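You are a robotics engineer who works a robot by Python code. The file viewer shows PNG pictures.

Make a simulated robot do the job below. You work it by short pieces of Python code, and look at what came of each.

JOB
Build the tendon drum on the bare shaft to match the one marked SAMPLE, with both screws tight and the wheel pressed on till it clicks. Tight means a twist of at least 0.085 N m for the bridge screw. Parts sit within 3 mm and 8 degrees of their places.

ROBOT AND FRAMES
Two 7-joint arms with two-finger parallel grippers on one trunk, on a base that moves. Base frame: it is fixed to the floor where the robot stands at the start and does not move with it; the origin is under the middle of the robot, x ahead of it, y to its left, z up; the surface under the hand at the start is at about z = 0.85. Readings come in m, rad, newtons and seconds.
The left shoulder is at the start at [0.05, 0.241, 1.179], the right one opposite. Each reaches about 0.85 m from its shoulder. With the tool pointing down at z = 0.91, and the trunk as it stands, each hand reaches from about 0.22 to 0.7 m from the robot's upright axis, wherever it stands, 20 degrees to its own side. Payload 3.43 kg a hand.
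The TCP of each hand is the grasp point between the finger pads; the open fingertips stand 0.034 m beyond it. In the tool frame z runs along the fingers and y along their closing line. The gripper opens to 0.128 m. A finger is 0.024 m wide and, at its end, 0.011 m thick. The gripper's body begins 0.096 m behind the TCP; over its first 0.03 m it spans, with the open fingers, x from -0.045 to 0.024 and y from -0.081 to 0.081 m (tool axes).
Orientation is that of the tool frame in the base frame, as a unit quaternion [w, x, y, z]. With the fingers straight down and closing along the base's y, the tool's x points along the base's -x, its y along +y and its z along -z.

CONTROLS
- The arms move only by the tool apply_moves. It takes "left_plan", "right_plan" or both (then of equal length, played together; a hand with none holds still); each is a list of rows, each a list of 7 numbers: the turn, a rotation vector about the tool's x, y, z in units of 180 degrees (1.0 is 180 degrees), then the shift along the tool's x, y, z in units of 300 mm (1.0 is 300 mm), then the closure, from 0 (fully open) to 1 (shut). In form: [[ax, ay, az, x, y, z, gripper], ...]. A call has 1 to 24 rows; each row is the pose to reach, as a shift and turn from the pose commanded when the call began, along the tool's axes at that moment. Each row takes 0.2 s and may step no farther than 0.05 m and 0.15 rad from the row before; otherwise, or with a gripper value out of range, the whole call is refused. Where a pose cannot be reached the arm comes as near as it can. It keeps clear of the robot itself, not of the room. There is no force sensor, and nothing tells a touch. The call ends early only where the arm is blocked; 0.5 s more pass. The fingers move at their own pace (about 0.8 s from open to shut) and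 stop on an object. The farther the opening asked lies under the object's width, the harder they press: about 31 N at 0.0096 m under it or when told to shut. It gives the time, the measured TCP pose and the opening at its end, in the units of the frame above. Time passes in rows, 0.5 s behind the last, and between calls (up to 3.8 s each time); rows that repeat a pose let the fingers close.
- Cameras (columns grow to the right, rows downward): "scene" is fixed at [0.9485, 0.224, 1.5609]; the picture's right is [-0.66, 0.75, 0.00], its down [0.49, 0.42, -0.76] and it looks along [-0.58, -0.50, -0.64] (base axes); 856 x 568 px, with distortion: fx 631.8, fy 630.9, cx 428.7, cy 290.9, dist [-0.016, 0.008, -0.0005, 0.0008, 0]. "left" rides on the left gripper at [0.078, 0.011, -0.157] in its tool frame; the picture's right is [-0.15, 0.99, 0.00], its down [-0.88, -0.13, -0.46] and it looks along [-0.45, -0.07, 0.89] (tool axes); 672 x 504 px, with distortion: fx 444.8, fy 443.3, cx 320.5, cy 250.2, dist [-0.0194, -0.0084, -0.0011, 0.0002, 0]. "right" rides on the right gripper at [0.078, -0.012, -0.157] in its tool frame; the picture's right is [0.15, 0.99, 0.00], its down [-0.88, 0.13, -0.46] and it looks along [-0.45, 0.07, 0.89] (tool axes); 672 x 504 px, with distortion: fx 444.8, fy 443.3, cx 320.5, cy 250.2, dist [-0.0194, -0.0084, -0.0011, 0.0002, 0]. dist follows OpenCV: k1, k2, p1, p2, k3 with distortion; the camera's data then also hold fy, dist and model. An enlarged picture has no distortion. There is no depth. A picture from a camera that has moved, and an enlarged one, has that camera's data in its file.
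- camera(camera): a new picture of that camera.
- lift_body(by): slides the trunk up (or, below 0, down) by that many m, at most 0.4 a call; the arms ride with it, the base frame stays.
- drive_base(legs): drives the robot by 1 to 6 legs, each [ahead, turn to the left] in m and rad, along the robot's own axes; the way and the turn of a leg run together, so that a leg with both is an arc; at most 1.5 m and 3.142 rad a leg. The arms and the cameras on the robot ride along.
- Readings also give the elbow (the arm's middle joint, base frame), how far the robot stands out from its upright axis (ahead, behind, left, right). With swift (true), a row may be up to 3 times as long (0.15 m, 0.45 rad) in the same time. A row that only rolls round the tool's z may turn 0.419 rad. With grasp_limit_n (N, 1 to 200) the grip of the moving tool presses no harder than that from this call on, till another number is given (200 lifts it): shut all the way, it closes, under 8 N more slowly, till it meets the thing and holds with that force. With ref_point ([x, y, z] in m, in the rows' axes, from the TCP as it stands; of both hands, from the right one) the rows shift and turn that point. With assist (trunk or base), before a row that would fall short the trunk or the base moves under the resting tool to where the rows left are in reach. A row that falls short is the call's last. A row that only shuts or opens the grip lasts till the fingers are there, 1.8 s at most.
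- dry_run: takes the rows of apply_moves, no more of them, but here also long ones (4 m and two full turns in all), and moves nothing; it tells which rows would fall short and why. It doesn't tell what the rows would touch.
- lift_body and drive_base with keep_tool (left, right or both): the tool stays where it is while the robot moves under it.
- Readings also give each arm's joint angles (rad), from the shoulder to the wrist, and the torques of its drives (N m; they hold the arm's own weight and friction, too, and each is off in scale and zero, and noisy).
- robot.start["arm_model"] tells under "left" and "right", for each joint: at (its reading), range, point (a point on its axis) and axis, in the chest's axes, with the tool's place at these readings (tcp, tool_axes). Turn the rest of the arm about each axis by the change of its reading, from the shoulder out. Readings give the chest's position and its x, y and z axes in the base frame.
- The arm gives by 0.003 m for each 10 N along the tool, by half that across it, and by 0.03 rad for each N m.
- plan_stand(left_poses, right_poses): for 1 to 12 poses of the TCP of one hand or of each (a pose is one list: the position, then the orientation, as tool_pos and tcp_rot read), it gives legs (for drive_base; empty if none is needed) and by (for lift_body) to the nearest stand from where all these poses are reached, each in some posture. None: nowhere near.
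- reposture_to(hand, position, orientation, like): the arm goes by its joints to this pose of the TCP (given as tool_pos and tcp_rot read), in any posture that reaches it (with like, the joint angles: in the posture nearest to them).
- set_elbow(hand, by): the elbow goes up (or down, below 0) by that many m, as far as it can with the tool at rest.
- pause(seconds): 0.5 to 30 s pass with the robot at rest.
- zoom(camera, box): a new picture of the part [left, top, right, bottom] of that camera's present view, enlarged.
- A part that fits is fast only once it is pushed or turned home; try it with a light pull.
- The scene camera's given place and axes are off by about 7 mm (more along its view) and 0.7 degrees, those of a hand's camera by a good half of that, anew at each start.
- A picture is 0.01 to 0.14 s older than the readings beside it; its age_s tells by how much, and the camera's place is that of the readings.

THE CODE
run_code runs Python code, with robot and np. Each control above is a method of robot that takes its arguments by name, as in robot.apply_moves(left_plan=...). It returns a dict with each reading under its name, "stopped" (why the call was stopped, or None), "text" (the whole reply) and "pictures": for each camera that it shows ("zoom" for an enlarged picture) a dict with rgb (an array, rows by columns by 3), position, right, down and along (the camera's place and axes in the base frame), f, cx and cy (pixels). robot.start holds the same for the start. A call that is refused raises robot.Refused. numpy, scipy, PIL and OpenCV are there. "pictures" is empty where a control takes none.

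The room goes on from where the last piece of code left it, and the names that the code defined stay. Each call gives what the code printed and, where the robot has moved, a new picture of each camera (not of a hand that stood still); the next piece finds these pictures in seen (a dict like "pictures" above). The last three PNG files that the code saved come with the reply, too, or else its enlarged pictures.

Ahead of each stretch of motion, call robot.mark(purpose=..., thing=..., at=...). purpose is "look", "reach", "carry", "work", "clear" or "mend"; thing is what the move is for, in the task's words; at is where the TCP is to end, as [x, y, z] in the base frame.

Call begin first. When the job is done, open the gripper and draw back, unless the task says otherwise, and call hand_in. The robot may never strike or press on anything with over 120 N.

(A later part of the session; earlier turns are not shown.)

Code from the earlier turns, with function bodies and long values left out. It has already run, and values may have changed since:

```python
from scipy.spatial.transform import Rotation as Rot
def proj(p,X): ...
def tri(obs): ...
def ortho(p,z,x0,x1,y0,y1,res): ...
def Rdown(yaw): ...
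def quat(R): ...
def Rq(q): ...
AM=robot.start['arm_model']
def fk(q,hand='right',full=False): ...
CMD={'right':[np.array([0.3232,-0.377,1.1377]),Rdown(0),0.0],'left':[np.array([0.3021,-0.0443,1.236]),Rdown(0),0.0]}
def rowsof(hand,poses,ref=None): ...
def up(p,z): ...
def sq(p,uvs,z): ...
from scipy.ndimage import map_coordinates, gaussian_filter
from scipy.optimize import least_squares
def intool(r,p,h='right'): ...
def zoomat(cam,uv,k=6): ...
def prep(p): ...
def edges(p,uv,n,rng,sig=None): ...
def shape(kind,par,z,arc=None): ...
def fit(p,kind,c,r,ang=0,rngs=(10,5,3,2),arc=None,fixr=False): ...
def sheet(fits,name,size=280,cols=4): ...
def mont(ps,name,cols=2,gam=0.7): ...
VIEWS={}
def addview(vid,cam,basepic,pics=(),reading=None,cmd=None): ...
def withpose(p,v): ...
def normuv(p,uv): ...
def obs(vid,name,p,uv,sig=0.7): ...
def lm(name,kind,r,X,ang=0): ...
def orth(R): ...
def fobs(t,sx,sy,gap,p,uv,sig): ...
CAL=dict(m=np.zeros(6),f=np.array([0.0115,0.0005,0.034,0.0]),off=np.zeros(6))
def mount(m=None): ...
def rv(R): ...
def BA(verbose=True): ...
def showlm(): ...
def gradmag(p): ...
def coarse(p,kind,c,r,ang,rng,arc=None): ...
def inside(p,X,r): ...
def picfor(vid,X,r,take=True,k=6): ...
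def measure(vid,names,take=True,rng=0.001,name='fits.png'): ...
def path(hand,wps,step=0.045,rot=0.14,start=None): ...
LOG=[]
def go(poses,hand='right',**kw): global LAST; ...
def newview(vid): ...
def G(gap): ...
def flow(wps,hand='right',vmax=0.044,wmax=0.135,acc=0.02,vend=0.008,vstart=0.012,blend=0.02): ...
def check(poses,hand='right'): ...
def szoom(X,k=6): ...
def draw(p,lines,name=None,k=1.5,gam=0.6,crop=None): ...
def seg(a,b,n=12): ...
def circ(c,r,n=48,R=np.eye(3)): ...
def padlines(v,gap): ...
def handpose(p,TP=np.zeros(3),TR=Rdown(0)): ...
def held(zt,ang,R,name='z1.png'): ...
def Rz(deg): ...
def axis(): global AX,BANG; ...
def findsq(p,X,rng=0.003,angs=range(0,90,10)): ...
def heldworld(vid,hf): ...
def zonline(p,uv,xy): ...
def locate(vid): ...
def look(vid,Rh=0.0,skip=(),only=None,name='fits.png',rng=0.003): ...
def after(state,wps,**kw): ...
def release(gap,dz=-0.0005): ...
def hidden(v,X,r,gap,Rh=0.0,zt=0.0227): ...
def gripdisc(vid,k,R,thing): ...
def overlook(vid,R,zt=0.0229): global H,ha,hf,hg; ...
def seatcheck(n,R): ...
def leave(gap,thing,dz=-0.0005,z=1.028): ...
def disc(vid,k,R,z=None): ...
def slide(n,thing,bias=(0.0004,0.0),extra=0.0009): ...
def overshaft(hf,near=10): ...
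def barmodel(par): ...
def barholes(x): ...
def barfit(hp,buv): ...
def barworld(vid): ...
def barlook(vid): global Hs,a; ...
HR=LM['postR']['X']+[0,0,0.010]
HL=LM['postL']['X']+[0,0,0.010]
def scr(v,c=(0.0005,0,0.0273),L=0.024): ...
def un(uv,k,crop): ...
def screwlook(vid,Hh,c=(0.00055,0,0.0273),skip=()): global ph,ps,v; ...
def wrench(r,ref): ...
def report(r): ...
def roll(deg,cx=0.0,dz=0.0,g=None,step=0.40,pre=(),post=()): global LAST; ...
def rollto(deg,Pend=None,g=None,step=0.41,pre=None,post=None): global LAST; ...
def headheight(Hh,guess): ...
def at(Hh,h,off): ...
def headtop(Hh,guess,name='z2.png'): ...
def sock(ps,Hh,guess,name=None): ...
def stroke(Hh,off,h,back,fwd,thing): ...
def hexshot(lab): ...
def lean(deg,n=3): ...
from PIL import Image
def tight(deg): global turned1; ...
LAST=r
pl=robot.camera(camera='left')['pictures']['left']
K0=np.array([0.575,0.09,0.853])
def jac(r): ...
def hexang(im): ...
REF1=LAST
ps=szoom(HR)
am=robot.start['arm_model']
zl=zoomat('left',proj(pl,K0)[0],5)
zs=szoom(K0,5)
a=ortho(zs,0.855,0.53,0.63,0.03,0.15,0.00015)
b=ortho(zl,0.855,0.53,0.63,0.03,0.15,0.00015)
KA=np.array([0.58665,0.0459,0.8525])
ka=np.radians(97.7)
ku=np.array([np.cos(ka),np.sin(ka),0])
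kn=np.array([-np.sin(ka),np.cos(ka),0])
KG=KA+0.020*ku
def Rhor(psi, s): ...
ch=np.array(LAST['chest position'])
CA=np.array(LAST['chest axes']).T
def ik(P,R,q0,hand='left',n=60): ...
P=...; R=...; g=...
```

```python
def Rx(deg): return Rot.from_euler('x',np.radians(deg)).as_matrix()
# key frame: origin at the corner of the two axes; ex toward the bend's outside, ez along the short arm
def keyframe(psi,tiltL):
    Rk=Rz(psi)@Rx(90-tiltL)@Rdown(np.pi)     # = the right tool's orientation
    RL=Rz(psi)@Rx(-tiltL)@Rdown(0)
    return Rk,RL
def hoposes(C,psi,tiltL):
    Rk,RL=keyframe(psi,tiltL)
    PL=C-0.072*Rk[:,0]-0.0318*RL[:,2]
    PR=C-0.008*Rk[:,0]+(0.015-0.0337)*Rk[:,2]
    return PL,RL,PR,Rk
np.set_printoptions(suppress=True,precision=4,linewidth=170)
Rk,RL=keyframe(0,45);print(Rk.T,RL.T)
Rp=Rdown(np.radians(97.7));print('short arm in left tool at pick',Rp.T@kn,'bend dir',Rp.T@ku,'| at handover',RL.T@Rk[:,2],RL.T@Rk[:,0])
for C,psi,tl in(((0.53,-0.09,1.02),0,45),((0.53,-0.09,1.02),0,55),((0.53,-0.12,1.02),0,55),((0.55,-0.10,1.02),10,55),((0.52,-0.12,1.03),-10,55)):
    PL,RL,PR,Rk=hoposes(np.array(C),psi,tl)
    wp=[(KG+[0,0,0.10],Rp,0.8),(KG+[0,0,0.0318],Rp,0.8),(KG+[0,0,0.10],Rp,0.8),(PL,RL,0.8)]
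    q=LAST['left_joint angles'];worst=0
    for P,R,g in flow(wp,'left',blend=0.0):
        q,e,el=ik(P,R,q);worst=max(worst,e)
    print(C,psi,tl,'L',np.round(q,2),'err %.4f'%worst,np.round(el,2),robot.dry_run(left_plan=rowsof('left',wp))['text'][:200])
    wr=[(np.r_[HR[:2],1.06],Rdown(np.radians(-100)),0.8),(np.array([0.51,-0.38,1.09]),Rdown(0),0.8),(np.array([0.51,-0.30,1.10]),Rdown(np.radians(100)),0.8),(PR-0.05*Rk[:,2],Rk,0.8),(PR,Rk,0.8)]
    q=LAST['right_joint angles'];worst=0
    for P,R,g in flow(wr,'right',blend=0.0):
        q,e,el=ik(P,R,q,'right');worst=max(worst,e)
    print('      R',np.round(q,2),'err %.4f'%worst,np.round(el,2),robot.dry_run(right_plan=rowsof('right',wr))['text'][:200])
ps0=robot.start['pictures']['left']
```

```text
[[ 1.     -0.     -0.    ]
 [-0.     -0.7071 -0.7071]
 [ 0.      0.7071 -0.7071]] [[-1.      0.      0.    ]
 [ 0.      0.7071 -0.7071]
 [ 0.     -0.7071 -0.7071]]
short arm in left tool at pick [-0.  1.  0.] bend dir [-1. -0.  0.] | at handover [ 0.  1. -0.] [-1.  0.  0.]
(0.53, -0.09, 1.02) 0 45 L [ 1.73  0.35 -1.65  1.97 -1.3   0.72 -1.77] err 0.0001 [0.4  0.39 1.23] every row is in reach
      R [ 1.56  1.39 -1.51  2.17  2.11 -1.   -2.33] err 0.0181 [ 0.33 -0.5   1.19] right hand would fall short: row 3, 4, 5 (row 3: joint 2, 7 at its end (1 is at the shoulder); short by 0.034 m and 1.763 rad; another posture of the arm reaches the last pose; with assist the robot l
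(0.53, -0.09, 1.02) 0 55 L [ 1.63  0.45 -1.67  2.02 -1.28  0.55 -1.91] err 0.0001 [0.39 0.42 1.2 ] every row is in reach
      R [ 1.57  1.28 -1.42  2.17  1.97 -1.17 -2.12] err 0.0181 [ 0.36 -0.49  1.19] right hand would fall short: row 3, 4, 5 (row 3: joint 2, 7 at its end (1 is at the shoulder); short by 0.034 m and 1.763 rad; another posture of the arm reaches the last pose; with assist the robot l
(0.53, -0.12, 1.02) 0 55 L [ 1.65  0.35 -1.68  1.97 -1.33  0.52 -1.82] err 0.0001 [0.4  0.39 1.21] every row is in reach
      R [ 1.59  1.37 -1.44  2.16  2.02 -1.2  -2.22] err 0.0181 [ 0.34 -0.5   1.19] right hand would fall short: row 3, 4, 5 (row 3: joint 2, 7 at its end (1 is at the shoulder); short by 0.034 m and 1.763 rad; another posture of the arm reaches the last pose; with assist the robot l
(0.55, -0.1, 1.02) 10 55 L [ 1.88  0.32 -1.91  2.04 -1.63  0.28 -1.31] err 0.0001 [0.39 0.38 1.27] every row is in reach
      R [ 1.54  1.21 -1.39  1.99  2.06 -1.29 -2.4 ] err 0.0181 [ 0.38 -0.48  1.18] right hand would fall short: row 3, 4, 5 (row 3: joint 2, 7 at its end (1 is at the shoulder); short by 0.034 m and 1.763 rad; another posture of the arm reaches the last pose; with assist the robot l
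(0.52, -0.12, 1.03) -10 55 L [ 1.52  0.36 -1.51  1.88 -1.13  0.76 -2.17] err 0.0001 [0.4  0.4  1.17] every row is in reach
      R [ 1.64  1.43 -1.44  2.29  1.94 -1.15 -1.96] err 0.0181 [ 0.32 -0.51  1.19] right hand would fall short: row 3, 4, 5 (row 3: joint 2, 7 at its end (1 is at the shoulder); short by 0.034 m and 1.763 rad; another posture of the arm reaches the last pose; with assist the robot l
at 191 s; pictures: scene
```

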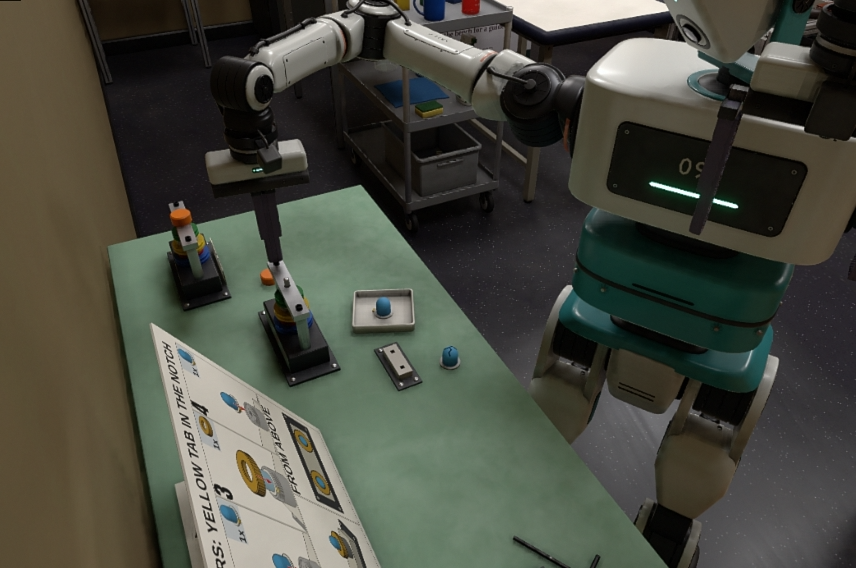

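```python
print('post top',tri([(ps0,[474,348]),(pl,[293,326])]))
def show(r,hand):
    P=np.array(r[hand+'_tool_pos']);R=Rq(r[hand+'_tcp_rot'])
    print(hand,'t',r['time'],'cmd',CMD[hand][0],'err mm',np.round((P-CMD[hand][0])*1000,1),'mrad',np.round(rv(R@CMD[hand][1].T)*1000,0),'gap',r[hand+'_finger_gap'])
    print('  q',r[hand+'_joint angles'],'tau',r[hand+'_joint torques'],'elbow',r[hand+'_elbow'],'chest z',r['chest position'][2])
def go2(pl_,pr_,rrows=None,**kw):
    global LAST
    n=max(len(pl_),len(pr_));assert n<=24
    pl_=pl_+[pl_[-1]]*(n-len(pl_));pr_=pr_+[pr_[-1]]*(n-len(pr_))
    rr=rowsof('right',pr_) if rrows is None else rrows+[rrows[-1]]*(n-len(rrows))
    r=robot.apply_moves(left_plan=rowsof('left',pl_),right_plan=rr,**kw);LAST=r
    for h,p in(('left',pl_),('right',pr_)):
        CMD[h]=[np.array(p[-1][0],float),p[-1][1],p[-1][2]];LOG.append((h,CMD[h][0].copy(),CMD[h][1].copy(),r));show(r,h)
    print([l for l in r['text'].split('\n') if not any(l.startswith(s) for s in('time','left_','right_','trunk t','robot x','stands','chest'))],r['stopped'] or '')
    return r
pL=flow([(np.r_[KG[:2]+[-0.01,0],1.02],Rp,G(0.024)),(np.r_[KG[:2],0.908],Rp,G(0.020))],'left',blend=0.04)
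P0,R0_,g0=CMD['right'];Pn=np.r_[P0[:2],1.045];d=R0_.T@(Pn-P0)/0.3;gR=G(0.022)
rows=[[0,0,0]+[float(x) for x in d*u]+[float(1+(gR-1)*u)] for u in(0.3,0.75,1.0)]
n=14;w=np.minimum(np.minimum(0.6+0.4*np.arange(n),0.6+0.4*np.arange(n)[::-1]),1);s=np.cumsum(w)/w.sum()
rows+=[[0,0,float(-280/180*u)]+rows[2][3:] for u in s]
pR=[(Pn,Rdown(np.radians(160)),gR)]*len(rows)
print(len(pL),len(rows),np.radians(280)/w.sum())
m=max(len(pL),len(rows))
t=robot.dry_run(left_plan=rowsof('left',pL+[pL[-1]]*(m-len(pL))),right_plan=rows+[rows[-1]]*(m-len(rows)))['text'];print(t)
if 'every row' in t and 'short' not in t:
    robot.mark(purpose='reach',thing='hex key',at=[float(KG[0]),float(KG[1]),0.884])
    go2(pL,pR,rows)
```

```text
post top (array([0.6568, 0.121 , 0.9021]), [8.034769851841517e-05, 8.034769851857635e-05])
17 17 0.3702213564836457
every row is in reach
left t 195.5 cmd [0.584  0.0657 0.908 ] err mm [-1.3  0.8 -1.1] mrad [-3.  3.  0.] gap 0.0212
  q [1.84, 0.016, -2.073, 1.363, -1.171, 1.161, -0.41] tau [14.2, 1.74, 5.79, -1.75, -0.08, -0.11, 0.07] elbow [0.4241, 0.2968, 1.2577] chest z 1.1832
right t 195.5 cmd [ 0.5152 -0.4581  1.045 ] err mm [ 0.5 -0.4 -0.1] mrad [-1.  4. -3.] gap 0.022
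  q [1.012, 1.749, -0.782, 1.826, 1.726, -1.778, -2.491] tau [5.16, 4.95, 8.34, -0.8, -0.02, 0.02, -0.07] elbow [0.2301, -0.5274, 1.2169] chest z 1.1832
["left joints allow a turn about the tool's z of: [2.618, -3.665]", "right joints allow a turn about the tool's z of: [5.411, -0.524]"]
at 195 s; pictures: scene, right, left
```

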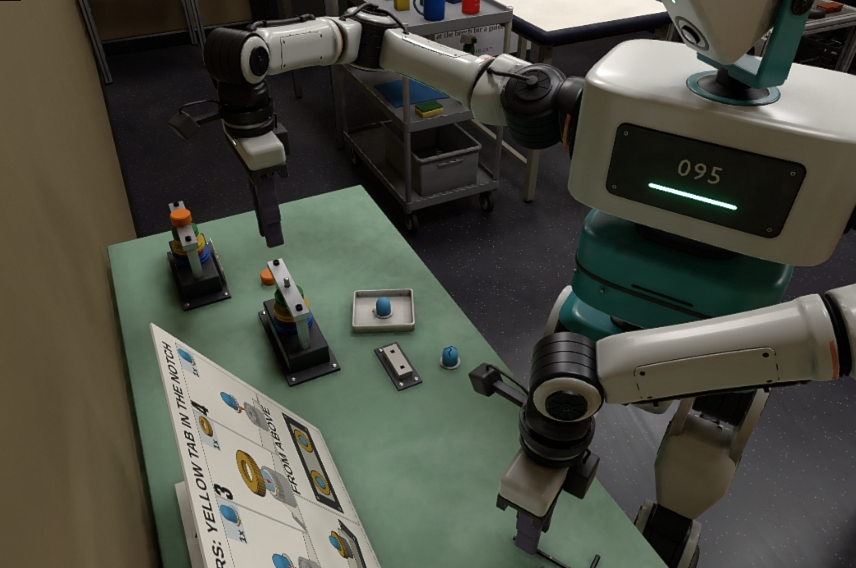

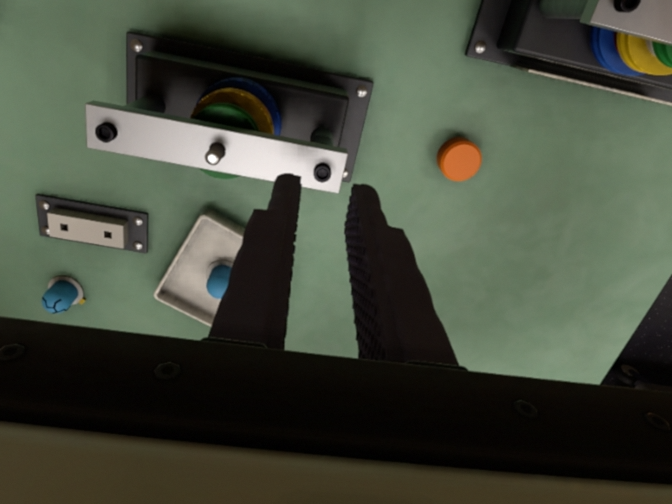

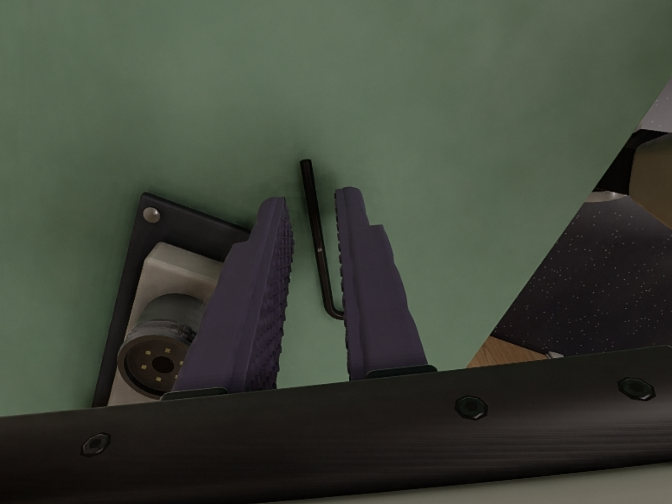

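```python
print(CAL['f'])
vl=dict(TP=np.array(LAST['left_tool_pos']),TR=Rq(LAST['left_tcp_rot']))
def keylines(C,Rk):
    # hex edges of both arms; C corner of the axes, Rk: x toward the bend's outside, z along the short arm
    o=[]
    for a in np.radians(np.arange(0,360,60)):
        r=0.002887*np.cos(a);y=0.002887*np.sin(a)
        o.append(C+seg(np.array([-0.0921,y,r]),np.array([-0.01,y,r]))@Rk.T)
        o.append(C+seg(np.array([r,y,0.01]),np.array([r,y,0.033]))@Rk.T)
    return o
KC=KA+0.0921*ku;KR=np.c_[ku,np.cross(kn,ku),kn]
zs=szoom(KG+[0,0,0.015],6)
a=draw(zs,padlines(vl,LAST['left_finger_gap']),k=1.2,gam=0.45)
pl1=seen['left'];zl=zoomat('left',[314,205],4)
b=draw(zl,padlines(vl,LAST['left_finger_gap'])+keylines(KC,KR)[::6]+keylines(KC,KR)[6:7],k=1.4,gam=0.45)
Image.fromarray(a).save('a.png');Image.fromarray(b).save('b.png')
v=look('r51')
t=[]
for Hh in (HL,HR):
    X=Hh+[0,0,0.006];ph=withpose(zoomat('right',proj(withpose(dict(seen['right']),v),X)[0]),v)
    im=ortho(ph,X[2]-0.0005,X[0]-0.007,X[0]+0.007,X[1]-0.007,X[1]+0.007,0.00003)
    t.append((255*np.clip(gaussian_filter(im/255.,(2,2,0))*4,0,1)**0.6).astype('u1')[:460,:460])
Image.fromarray(np.hstack(t)).save('c.png')
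```

```text
[0.0117 0.0009 0.034  0.0008]
r51 n 9 TCP [ 0.5152 -0.4584  1.0441] -cmd mm [ 0.   -0.28 -0.93] tilt mrad [-0.8  3.6 -1.9] bad {'rvA': array([ 0.72, -1.36]), 'rvD': array([-3.17, -3.62])}
r51 n 7 TCP [ 0.5152 -0.4583  1.0442] -cmd mm [-0.04 -0.22 -0.79] tilt mrad [-1.1  3.5 -1.7] bad {}
at 195 s; pictures: b.png, fits.png, c.png
```

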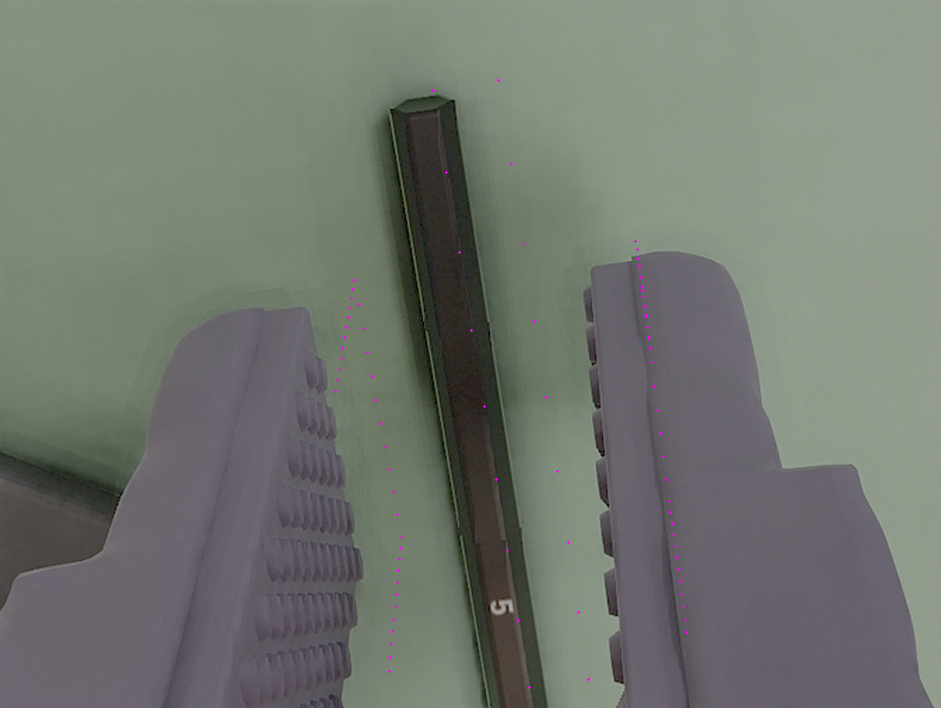

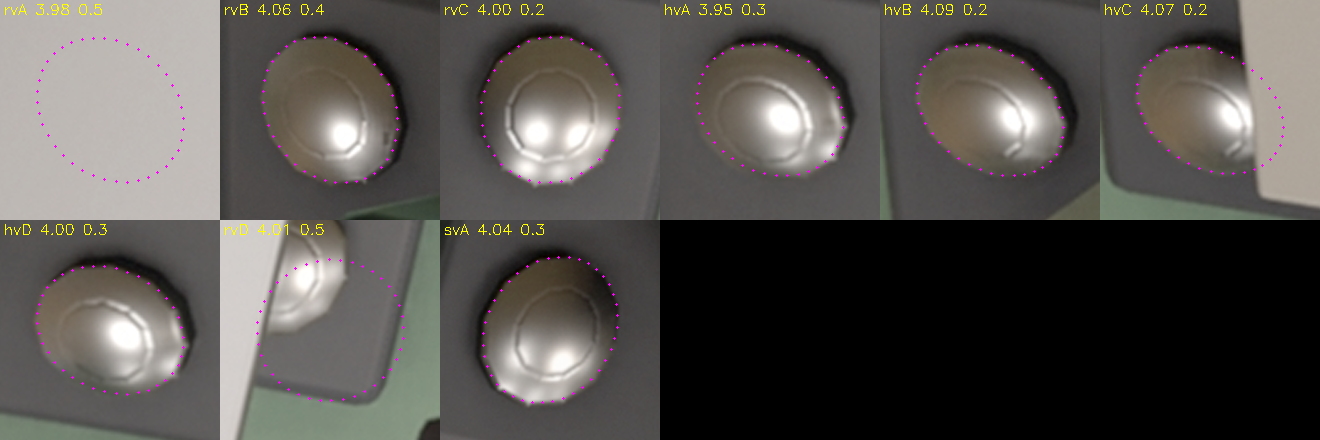

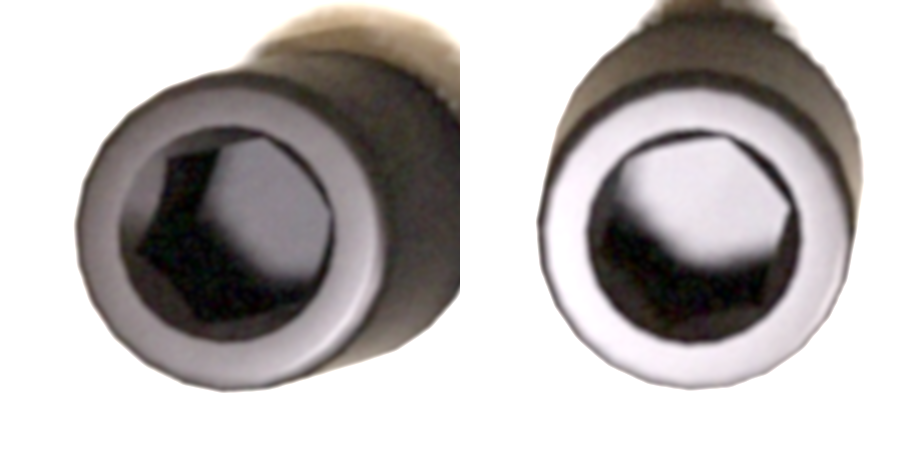

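View a.png

```text
The path a.png is not an absolute path, it should start with `/`. Maybe you meant /a.png?
```

```python
u=proj(zs,vl['TP']+vl['TR']@[0,0,0.034])[0].astype(int);print(u,zs['rgb'].shape)
draw(zs,padlines(vl,LAST['left_finger_gap']),'a.png',k=3,gam=0.4,crop=(u[0]-170,u[1]-170,u[0]+170,min(568,u[1]+150)))
```

```text
[436 380] (569, 856, 3)
at 195 s; pictures: a.png
```

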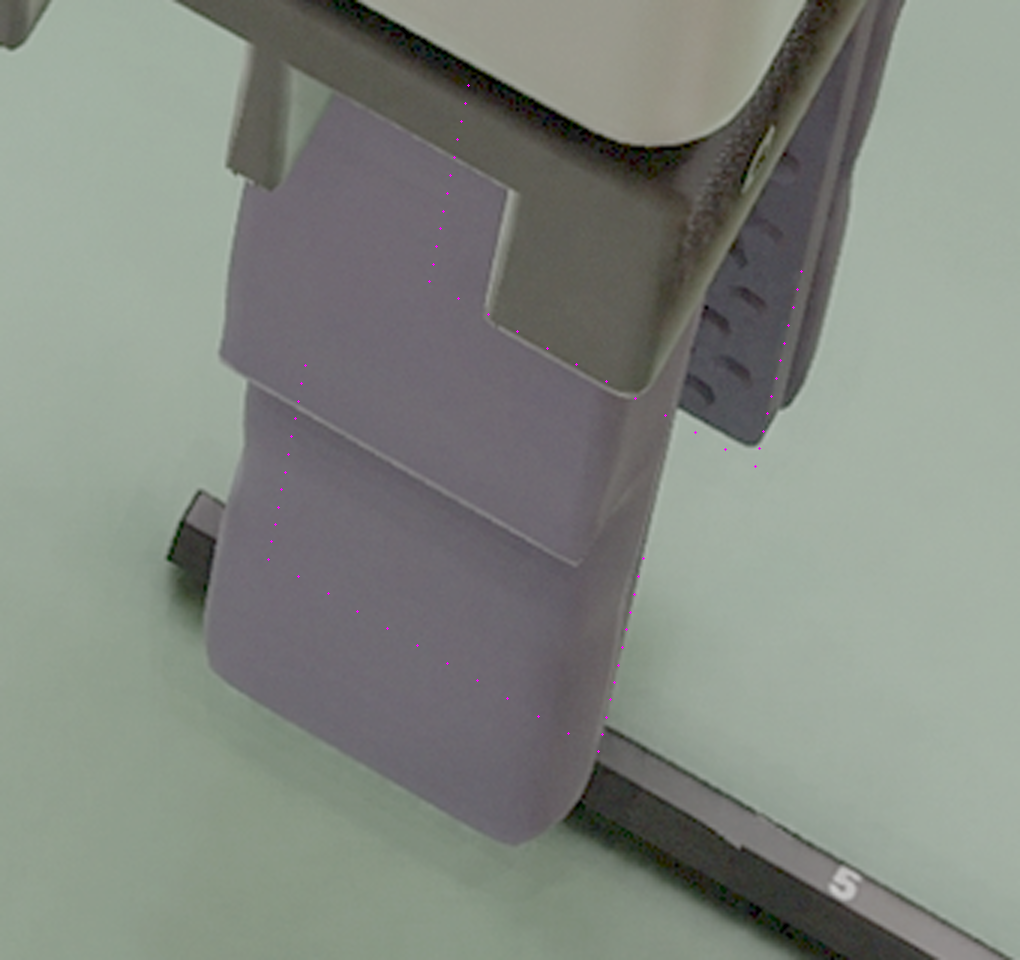

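```python
f=CAL['f'];gp=LAST['left_finger_gap']
cL=np.array([f[0],-(gp/2+f[1]),f[2]]);cR=np.array([f[0],(gp/2+f[1]),f[2]]);cS=np.array([-f[0],(gp/2+f[1]),f[2]])
K5=np.array([0.58035,0.0927,0.855]);KE=np.array([0.58665,0.0459,0.855])
def resid(x):
    d=x[:3]*1e-3;p=dict(zl);p['position']=np.array(zl['position'])+d+x[3:6]*1e-3
    Rm=Rot.from_rotvec(x[6:9]*1e-3).as_matrix()
    for k in('right','down','along'):p[k]=Rm@np.array(zl[k])
    W=lambda c:vl['TP']+d+vl['TR']@c
    o=(np.array([[307,308],[592,267],[502,607],[424,116]])+0.5)/1.4-0.5
    r1=(proj(p,[W(cL),W(cR),K5,KE])-o).ravel()/2.0
    os_=(np.array([757,450])+0.5)/3-0.5+u-170
    r2=(proj(zs,W(cS))[0]-os_)/1.5
    return np.r_[r1,r2,x[:3]/3,x[3:6]/3,x[6:9]/7]
s=least_squares(resid,np.zeros(9));cov=np.linalg.inv(s.jac.T@s.jac)
print(np.round(s.x,2),np.round(np.sqrt(np.diag(cov)),2),np.round(s.fun,1))
TPl=vl['TP']+s.x[:3]*1e-3
print('true TCP',TPl,'-cmd',TPl-CMD['left'][0],'fingertips over bench',TPl[2]-0.034-0.85,'off key (along, across)',(TPl-KG)@ku,(TPl-KG)@kn)
LMOUNT=(vl['TR'].T@s.x[3:6]*1e-3,vl['TR'].T@s.x[6:9]*1e-3)
```

```text
[-0.04 -0.28  1.39 -3.12 -0.31 -3.02 -4.43  1.79  1.44] [0.23 0.2  0.51 1.23 1.16 1.45 6.   6.16 4.77] [ 0.3 -0.2  0.2  0.4  0.  -0.5 -0.5  0.1 -0.7  0.3 -0.  -0.1  0.5 -1.  -0.1 -1.  -0.6  0.3  0.2]
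true TCP [0.5827 0.0662 0.9083] -cmd [-0.0013  0.0005  0.0003] fingertips over bench 0.024291694730937285 off key (along, across) 0.0006746067960797633 0.0012291588051320278
at 195 s; pictures: none, as the robot has not moved
```

```python
PK=np.r_[KG[:2]-0.0010*kn[:2]-0.0005*ku[:2],0.8835]
p=flow([(PK,Rp,G(0.014))],'left',vstart=0.01,vend=0.004)+[(PK,Rp,1.0)]
robot.mark(purpose='reach',thing='hex key',at=PK.tolist())
REFL=LAST
go(p,'left')
def leftpose(r,d=np.array([0,-0.0003,0.0014])):
    return dict(TP=np.array(r['left_tool_pos'])+d,TR=Rq(r['left_tcp_rot']))
def lcam(p,r,d=np.array([0,-0.0003,0.0014])):
    p=dict(p);TR=Rq(r['left_tcp_rot']);p['position']=np.array(p['position'])+d+TR@LMOUNT[0];Rm=Rot.from_rotvec(TR@LMOUNT[1]).as_matrix()
    for k in('right','down','along'):p[k]=Rm@np.array(p[k])
    return p
vl=leftpose(LAST);print('fingertips over bench',vl['TP'][2]-0.884)
zs=szoom(KG+ku*0.02,5);a=draw(zs,padlines(vl,LAST['left_finger_gap'])+keylines(KC,KR),'a.png',k=1.3,gam=0.45)
zl=lcam(zoomat('left',[316,215],4),LAST);b=draw(zl,padlines(vl,LAST['left_finger_gap'])+keylines(KC,KR)[::3],'b.png',k=1.4,gam=0.45)
```

```text
t 196.9 cmd [0.585  0.0654 0.8835] yaw 97.7 err mm [-0.1  1.7 -0.4] mrad [-3.  3.  0.] gap 0.0044
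  q [1.808, -0.007, -2.121, 1.337, -1.169, 1.112, -0.424] tau [13.89, 2.3, 5.46, -1.85, -0.07, -0.01, 0.06] chest z 1.1827
   ["left joints allow a turn about the tool's z of: [2.618, -3.665]"]
fingertips over bench 0.0004999999999999449
at 197 s; pictures: scene, left, a.png, b.png
```

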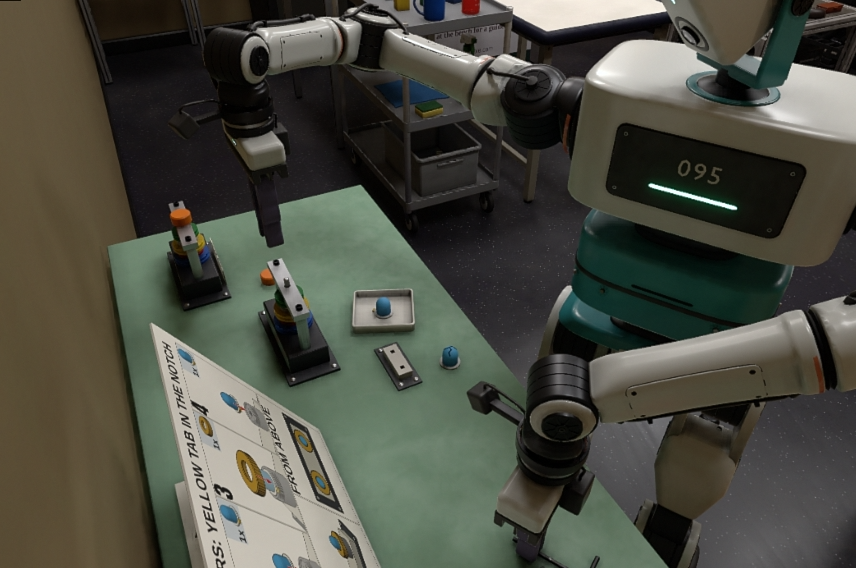

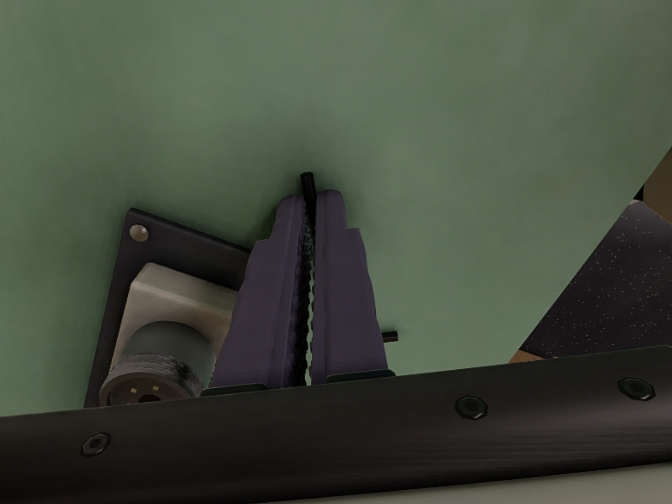

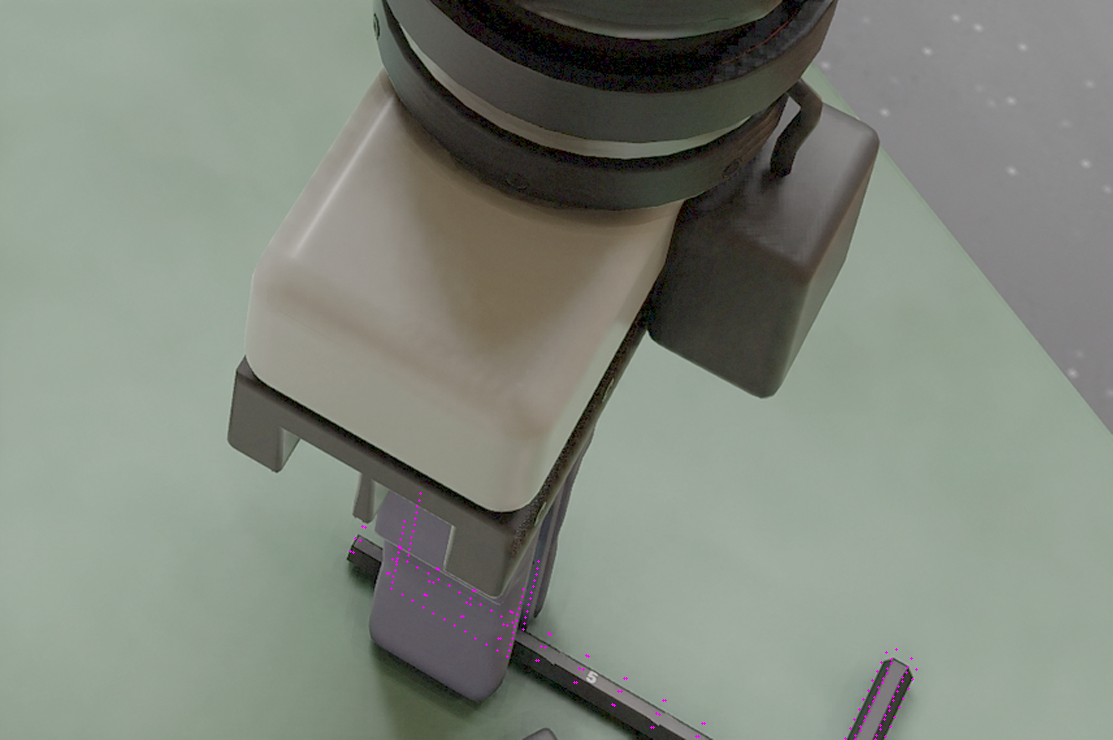

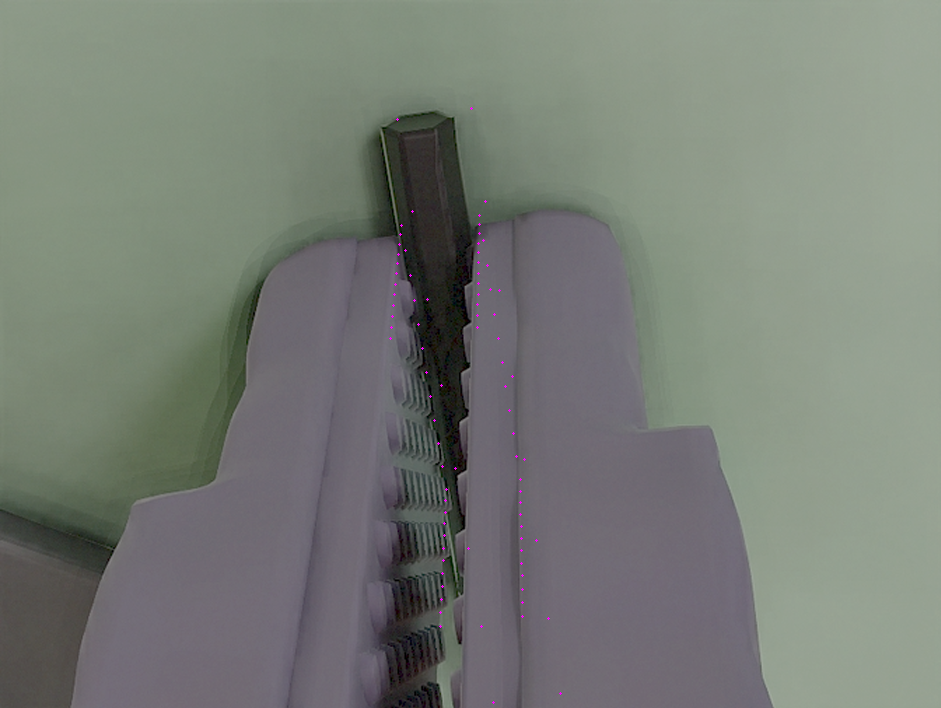

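```python
GRL=dict(vl);RK_rest=(KC.copy(),KR.copy());PK_meas=np.array(LAST['left_tool_pos'])
robot.mark(purpose='carry',thing='hex key',at=(PK+[0,0,0.015]).tolist())
go(flow([(PK+[0,0,0.015],Rp,1.0)],'left',vstart=0.005,vend=0.007),'left')
vl=leftpose(LAST)
# key in the left tool's frame, as gripped
KCl=GRL['TR'].T@(KC-GRL['TP']);KCl[1]=0;KRl=np.c_[[-1,0,0],[0,0,1.],[0,1.,0]];print(KCl,np.round(GRL['TR'].T@KR,3))
def keyL(vl): return vl['TP']+vl['TR']@KCl,vl['TR']@KRl
zs=szoom(KG+ku*0.02,5);a=draw(zs,keylines(*keyL(vl)),'a.png',k=1.3,gam=0.45)
zl=lcam(zoomat('left',[340,255],2.4),LAST);b=draw(zl,keylines(*keyL(vl)),'b.png',k=1.6,gam=0.45)
```

```text
t 198.6 cmd [0.585  0.0654 0.8985] yaw 97.7 err mm [-1.1 -0.3 -0.4] mrad [-3.  3.  0.] gap 0.0044
  q [1.834, 0.0, -2.103, 1.349, -1.157, 1.134, -0.421] tau [14.62, 1.27, 5.64, -1.89, -0.12, -0.07, 0.09] chest z 1.1827
   ["left joints allow a turn about the tool's z of: [2.618, -3.665]"]
[-0.0712  0.      0.0318] [[-1.    -0.003 -0.   ]
 [-0.    -0.003  1.   ]
 [-0.003  1.     0.003]]
at 199 s; pictures: scene, left, a.png, b.png
```

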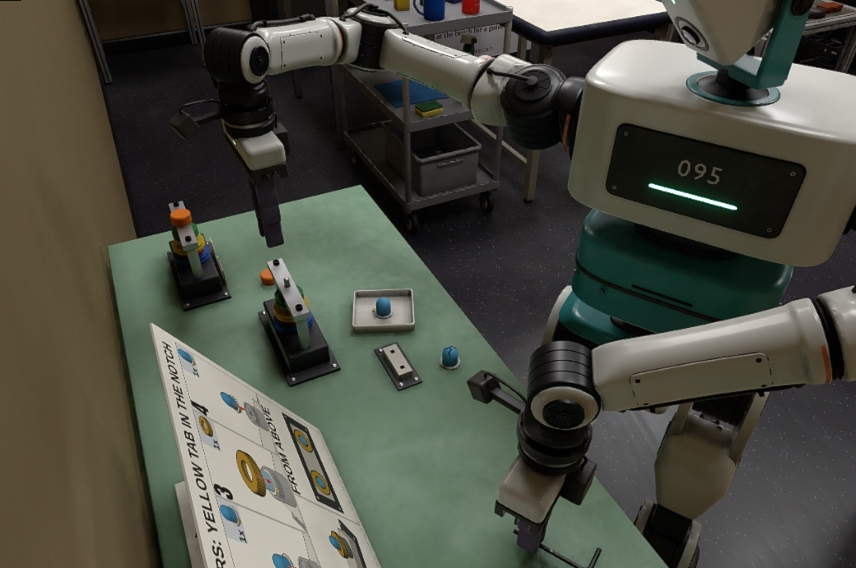

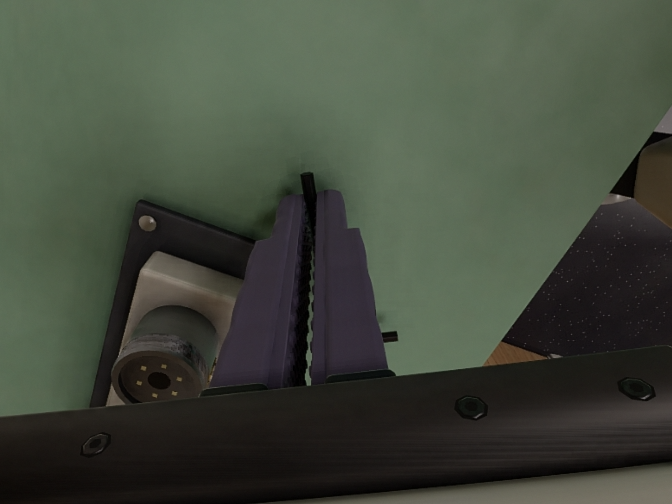

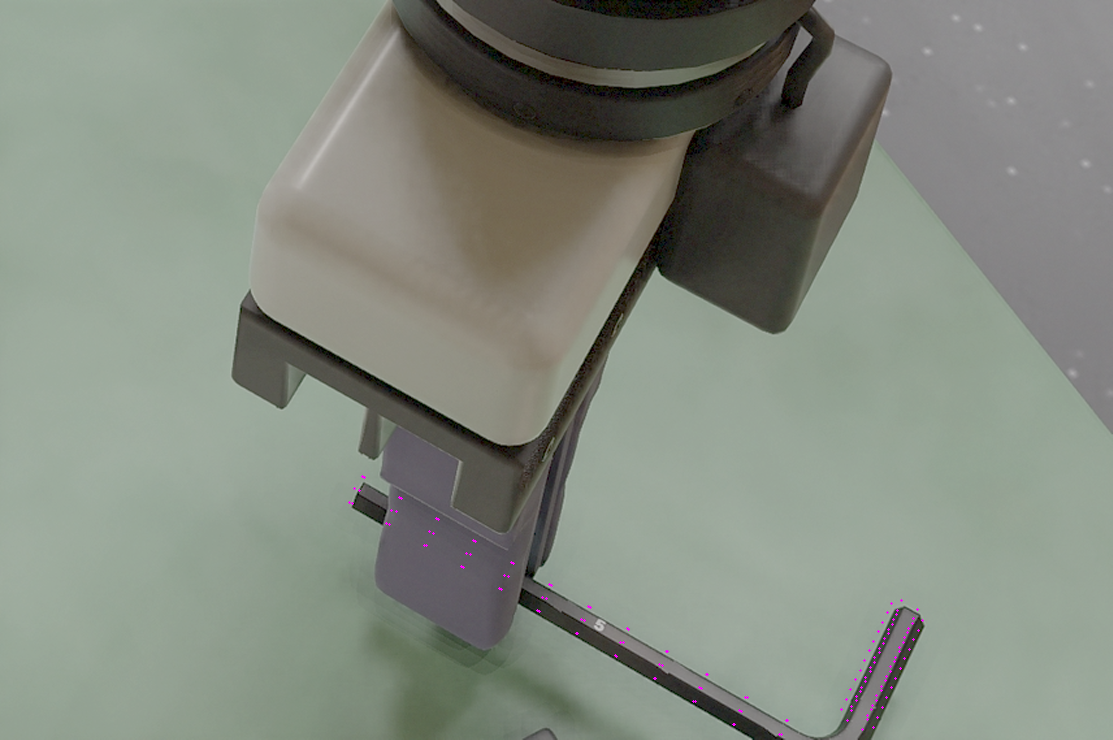

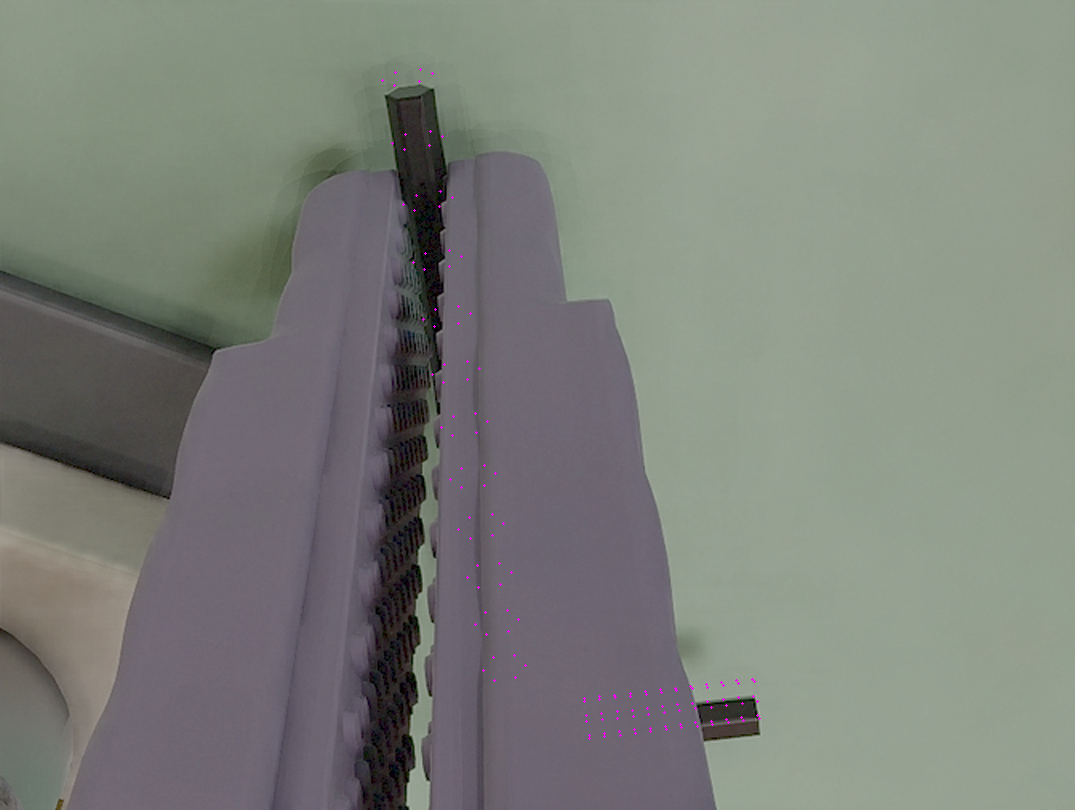

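```python
KCl=np.array([-0.0724,0,0.0318])
CH=np.array([0.53,-0.10,0.955]);Rk,RL=keyframe(0,50)
PLh=CH-RL@KCl;KCr=np.array([0.008,0,0.0337-0.015]);PRh=CH-Rk@KCr
pL=flow([(PK+[-0.005,-0.005,0.075],Rz(-15)@Rp,1.0),(PLh,RL,1.0)],'left',blend=0.03)
pR=flow([(np.array([0.518,-0.29,1.055]),Rx(18)@Rdown(np.radians(170)),G(0.022)),(PRh-0.045*Rk[:,2],Rk,G(0.022))],blend=0.05,vmax=0.03)
m=max(len(pL),len(pR));print(len(pL),len(pR))
t=robot.dry_run(left_plan=rowsof('left',pL+[pL[-1]]*(m-len(pL))),right_plan=rowsof('right',pR+[pR[-1]]*(m-len(pR))))['text'];print(t)
print('lowest right fingertip near fixture',[np.round(P+R[:,2]*0.034,3) for P,R,g in pR][::2])
print('key tip path',[np.round(P+R@(KCl+[0,0.033,0]),3) for P,R,g in pL][::3])
if 'every row' in t and 'short' not in t:
    robot.mark(purpose='carry',thing='hex key',at=PLh.tolist())
    go2(pL,pR)
```

```text
17 13
every row is in reach
lowest right fingertip near fixture [array([ 0.515, -0.446,  1.012]), array([ 0.517, -0.385,  1.015]), array([ 0.517, -0.325,  1.019]), array([ 0.519, -0.264,  1.016]), array([ 0.52 , -0.206,  1.002]), array([ 0.521, -0.148,  0.986]), array([ 0.522, -0.119,  0.978])]
key tip path [array([0.544, 0.133, 0.875]), array([0.557, 0.126, 0.923]), array([0.557, 0.085, 0.915]), array([0.555, 0.033, 0.913]), array([ 0.546, -0.026,  0.919]), array([ 0.531, -0.075,  0.929])]
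left t 202.3 cmd [ 0.4576 -0.0756  0.9754] err mm [-0.9 -0.8 -0.6] mrad [-1. -4.  2.] gap 0.0044
  q [1.614, 0.346, -1.81, 1.967, -1.426, 0.485, -1.822] tau [11.62, -0.15, 7.51, 0.45, 0.15, -0.91, 0.01] elbow [0.4023, 0.3933, 1.1932] chest z 1.1851
right t 202.3 cmd [ 0.522  -0.1409  1.0038] err mm [-0.9  0.2  0.7] mrad [-2. -0.  0.] gap 0.022
  q [0.887, 1.41, -0.84, 2.154, 1.986, -1.147, -2.349] tau [7.97, 3.96, 7.99, 0.18, 0.28, 0.48, -0.04] elbow [0.315, -0.5082, 1.1548] chest z 1.1851
["left joints allow a turn about the tool's z of: [1.222, -6.283]", "right joints allow a turn about the tool's z of: [5.236, -0.698]"]
at 202 s; pictures: scene, right, left
```

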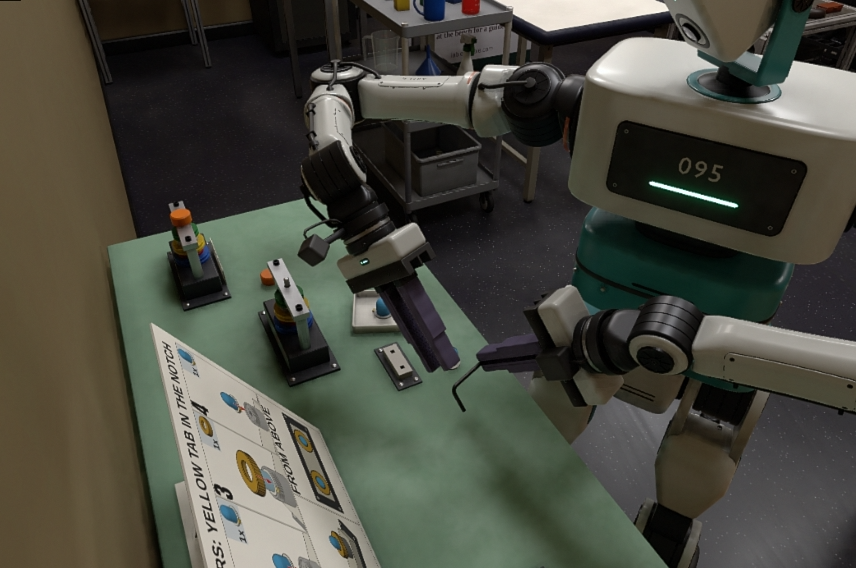

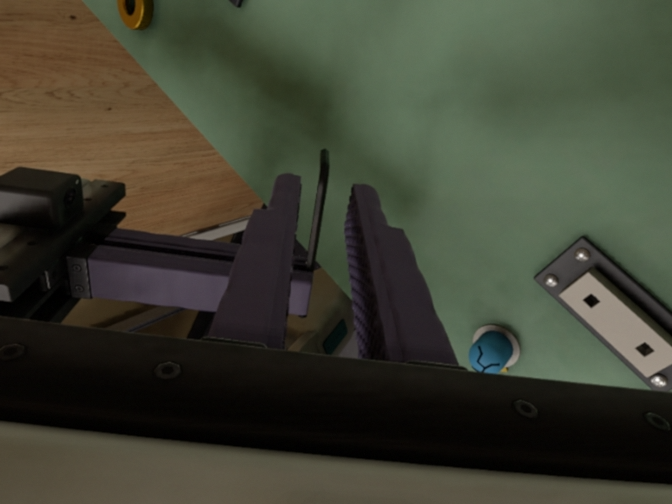

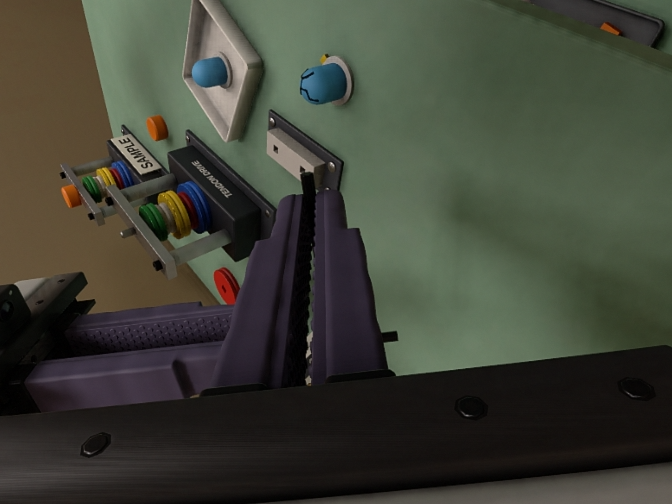

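```python
from scipy.spatial import ConvexHull
RB=0.0075;RH=0.002887;LS=0.033;LL=0.0921
def keysecs():
    # (centre, in-plane normal, tangent) along the key, in its frame
    S=[(np.array([x,0,0.]),np.array([0,0,-1.]),np.array([1.,0,0])) for x in np.arange(-LL+0.002,-RB,0.002)]
    S+=[(np.array([-RB+RB*np.sin(a),0,RB-RB*np.cos(a)]),np.array([np.sin(a),0,-np.cos(a)]),np.array([np.cos(a),0,np.sin(a)])) for a in np.radians([15,30,45,60,75])]
    S+=[(np.array([0,0,z]),np.array([1.,0,0]),np.array([0,0,1.])) for z in np.arange(RB+0.001,LS-0.0009,0.001)]
    return S
HA=np.radians(np.arange(0,360,60))
def hexv(c,n): return c+RH*(np.cos(HA)[:,None]*n+np.sin(HA)[:,None]*np.array([0,1.,0]))
def keysil(p,C,R,ok=None):
    cam=R.T@(np.array(p['position'])-C);P=[];N=[]
    for c,n,t in keysecs():
        s=np.cross(t,c-cam);s/=np.linalg.norm(s);V=hexv(c,n);d=(V-c)@s
        for sg in(1,-1): P.append(V[np.argmax(sg*d)]);N.append(sg*s)
    for c,n,t in((np.array([0,0,LS]),np.array([1.,0,0]),np.array([0,0,1.])),(np.array([-LL,0,0]),np.array([0,0,-1.]),np.array([-1.,0,0]))):
        V=hexv(c,n);ev=(cam-c)@t>0
        for i in range(6):
            m=(V[i]+V[(i+1)%6])/2;fv=(cam-m)@(m-c)>0
            if fv!=ev:
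                e=V[(i+1)%6]-V[i];s=np.cross(e,m-cam);s/=np.linalg.norm(s);s*=np.sign(s@(m-c+t*0.003))
                for w in(0.3,0.5,0.7): P.append(V[i]+e*w);N.append(s)
    P=np.array(P);N=np.array(N)
    if ok is not None: k=np.array([bool(ok(q)) for q in P]);P=P[k];N=N[k]
    return P,N
def keyfit(views,C,R,rngs=(25,12,6,4),prior=(0.004,0.05),verbose=True):
    C0=C.copy();R0=R.copy();x=np.zeros(6)
    pose=lambda x:(C0+R0@x[:3]*1e-3,R0@Rot.from_rotvec(x[3:]*1e-3).as_matrix())
    for rng in rngs:
        C,R=pose(x);D=[]
        for p,ok in views:
            P,N=keysil(p,C,R,ok);uv=proj(p,C+P@R.T);n=proj(p,C+(P+N*1e-4)@R.T)-uv;n/=np.linalg.norm(n,axis=1,keepdims=True)
            H,W=p['rgb'].shape[:2];k=(uv[:,0]>rng)&(uv[:,0]<W-rng)&(uv[:,1]>rng)&(uv[:,1]<H-rng);P,uv,n=P[k],uv[k],n[k]
            g=gaussian_filter((p['rgb'].mean(2)/255.),1.2);s=np.arange(-rng,rng+0.01,0.25)
            Q=uv[:,None]+s[None,:,None]*n[:,None];val=map_coordinates(g,[Q[...,1],Q[...,0]],order=1);d=np.gradient(val,axis=1)
            e=uv+s[d.argmax(1)][:,None]*n;w=np.clip(d.max(1)/np.percentile(d.max(1),50),0,1);D.append((p,P,e,n,w))
        def res(x):
            C,R=pose(x);return np.concatenate([((proj(p,C+P@R.T)-e)*n).sum(1)*w for p,P,e,n,w in D]+[x[:3]*1e-3/prior[0],x[3:]*1e-3/prior[1]])
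        s=least_squares(res,x,loss='cauchy',f_scale=max(1,rng/4),diff_step=None);x=s.x
    if verbose: print('key shift mm',np.round(x[:3],2),'mrad',np.round(x[3:],0),'median px',round(float(np.median(abs(s.fun))),2),'sd',np.round(np.sqrt(np.diag(np.linalg.inv(s.jac.T@s.jac))),2))
    return pose(x)
def keydraw(p,C,R,ok=None,**kw):
    return draw(p,[C+keysil(p,C,R,ok)[0]@R.T],**kw)
vl=leftpose(LAST);C,R=keyL(vl)
vr=dict(TP=np.array(LAST['right_tool_pos'])+[0,0,-0.0004],TR=Rq(LAST['right_tcp_rot']))
zs=szoom(C-0.015*R[:,0]+0.01*R[:,2],6)
zr=handpose(zoomat('right',[322,205],3.5),vr['TP'],vr['TR'])
V=[(zs,lambda q:q[0]>-0.055),(zr,lambda q:q[0]>-0.05)]
C,R=keyfit(V,C,R)
print('key in right tool',np.round(vr['TR'].T@(C-vr['TP'])*1000,2),np.round(rv(vr['TR'].T@R)*1000))
keydraw(zs,C,R,V[0][1],name='a.png',k=1.3,gam=0.5);keydraw(zr,C,R,V[1][1],name='b.png',k=1.5,gam=0.5)
```

```text
key shift mm [-1.07 -0.47  0.32] mrad [-9. -1. -3.] median px 0.45 sd [0.07 0.05 0.09 3.67 2.61 1.88]
key in right tool [ 7.05 -0.16 62.68] [-8.  0. -7.]
at 202 s; pictures: a.png, b.png
```

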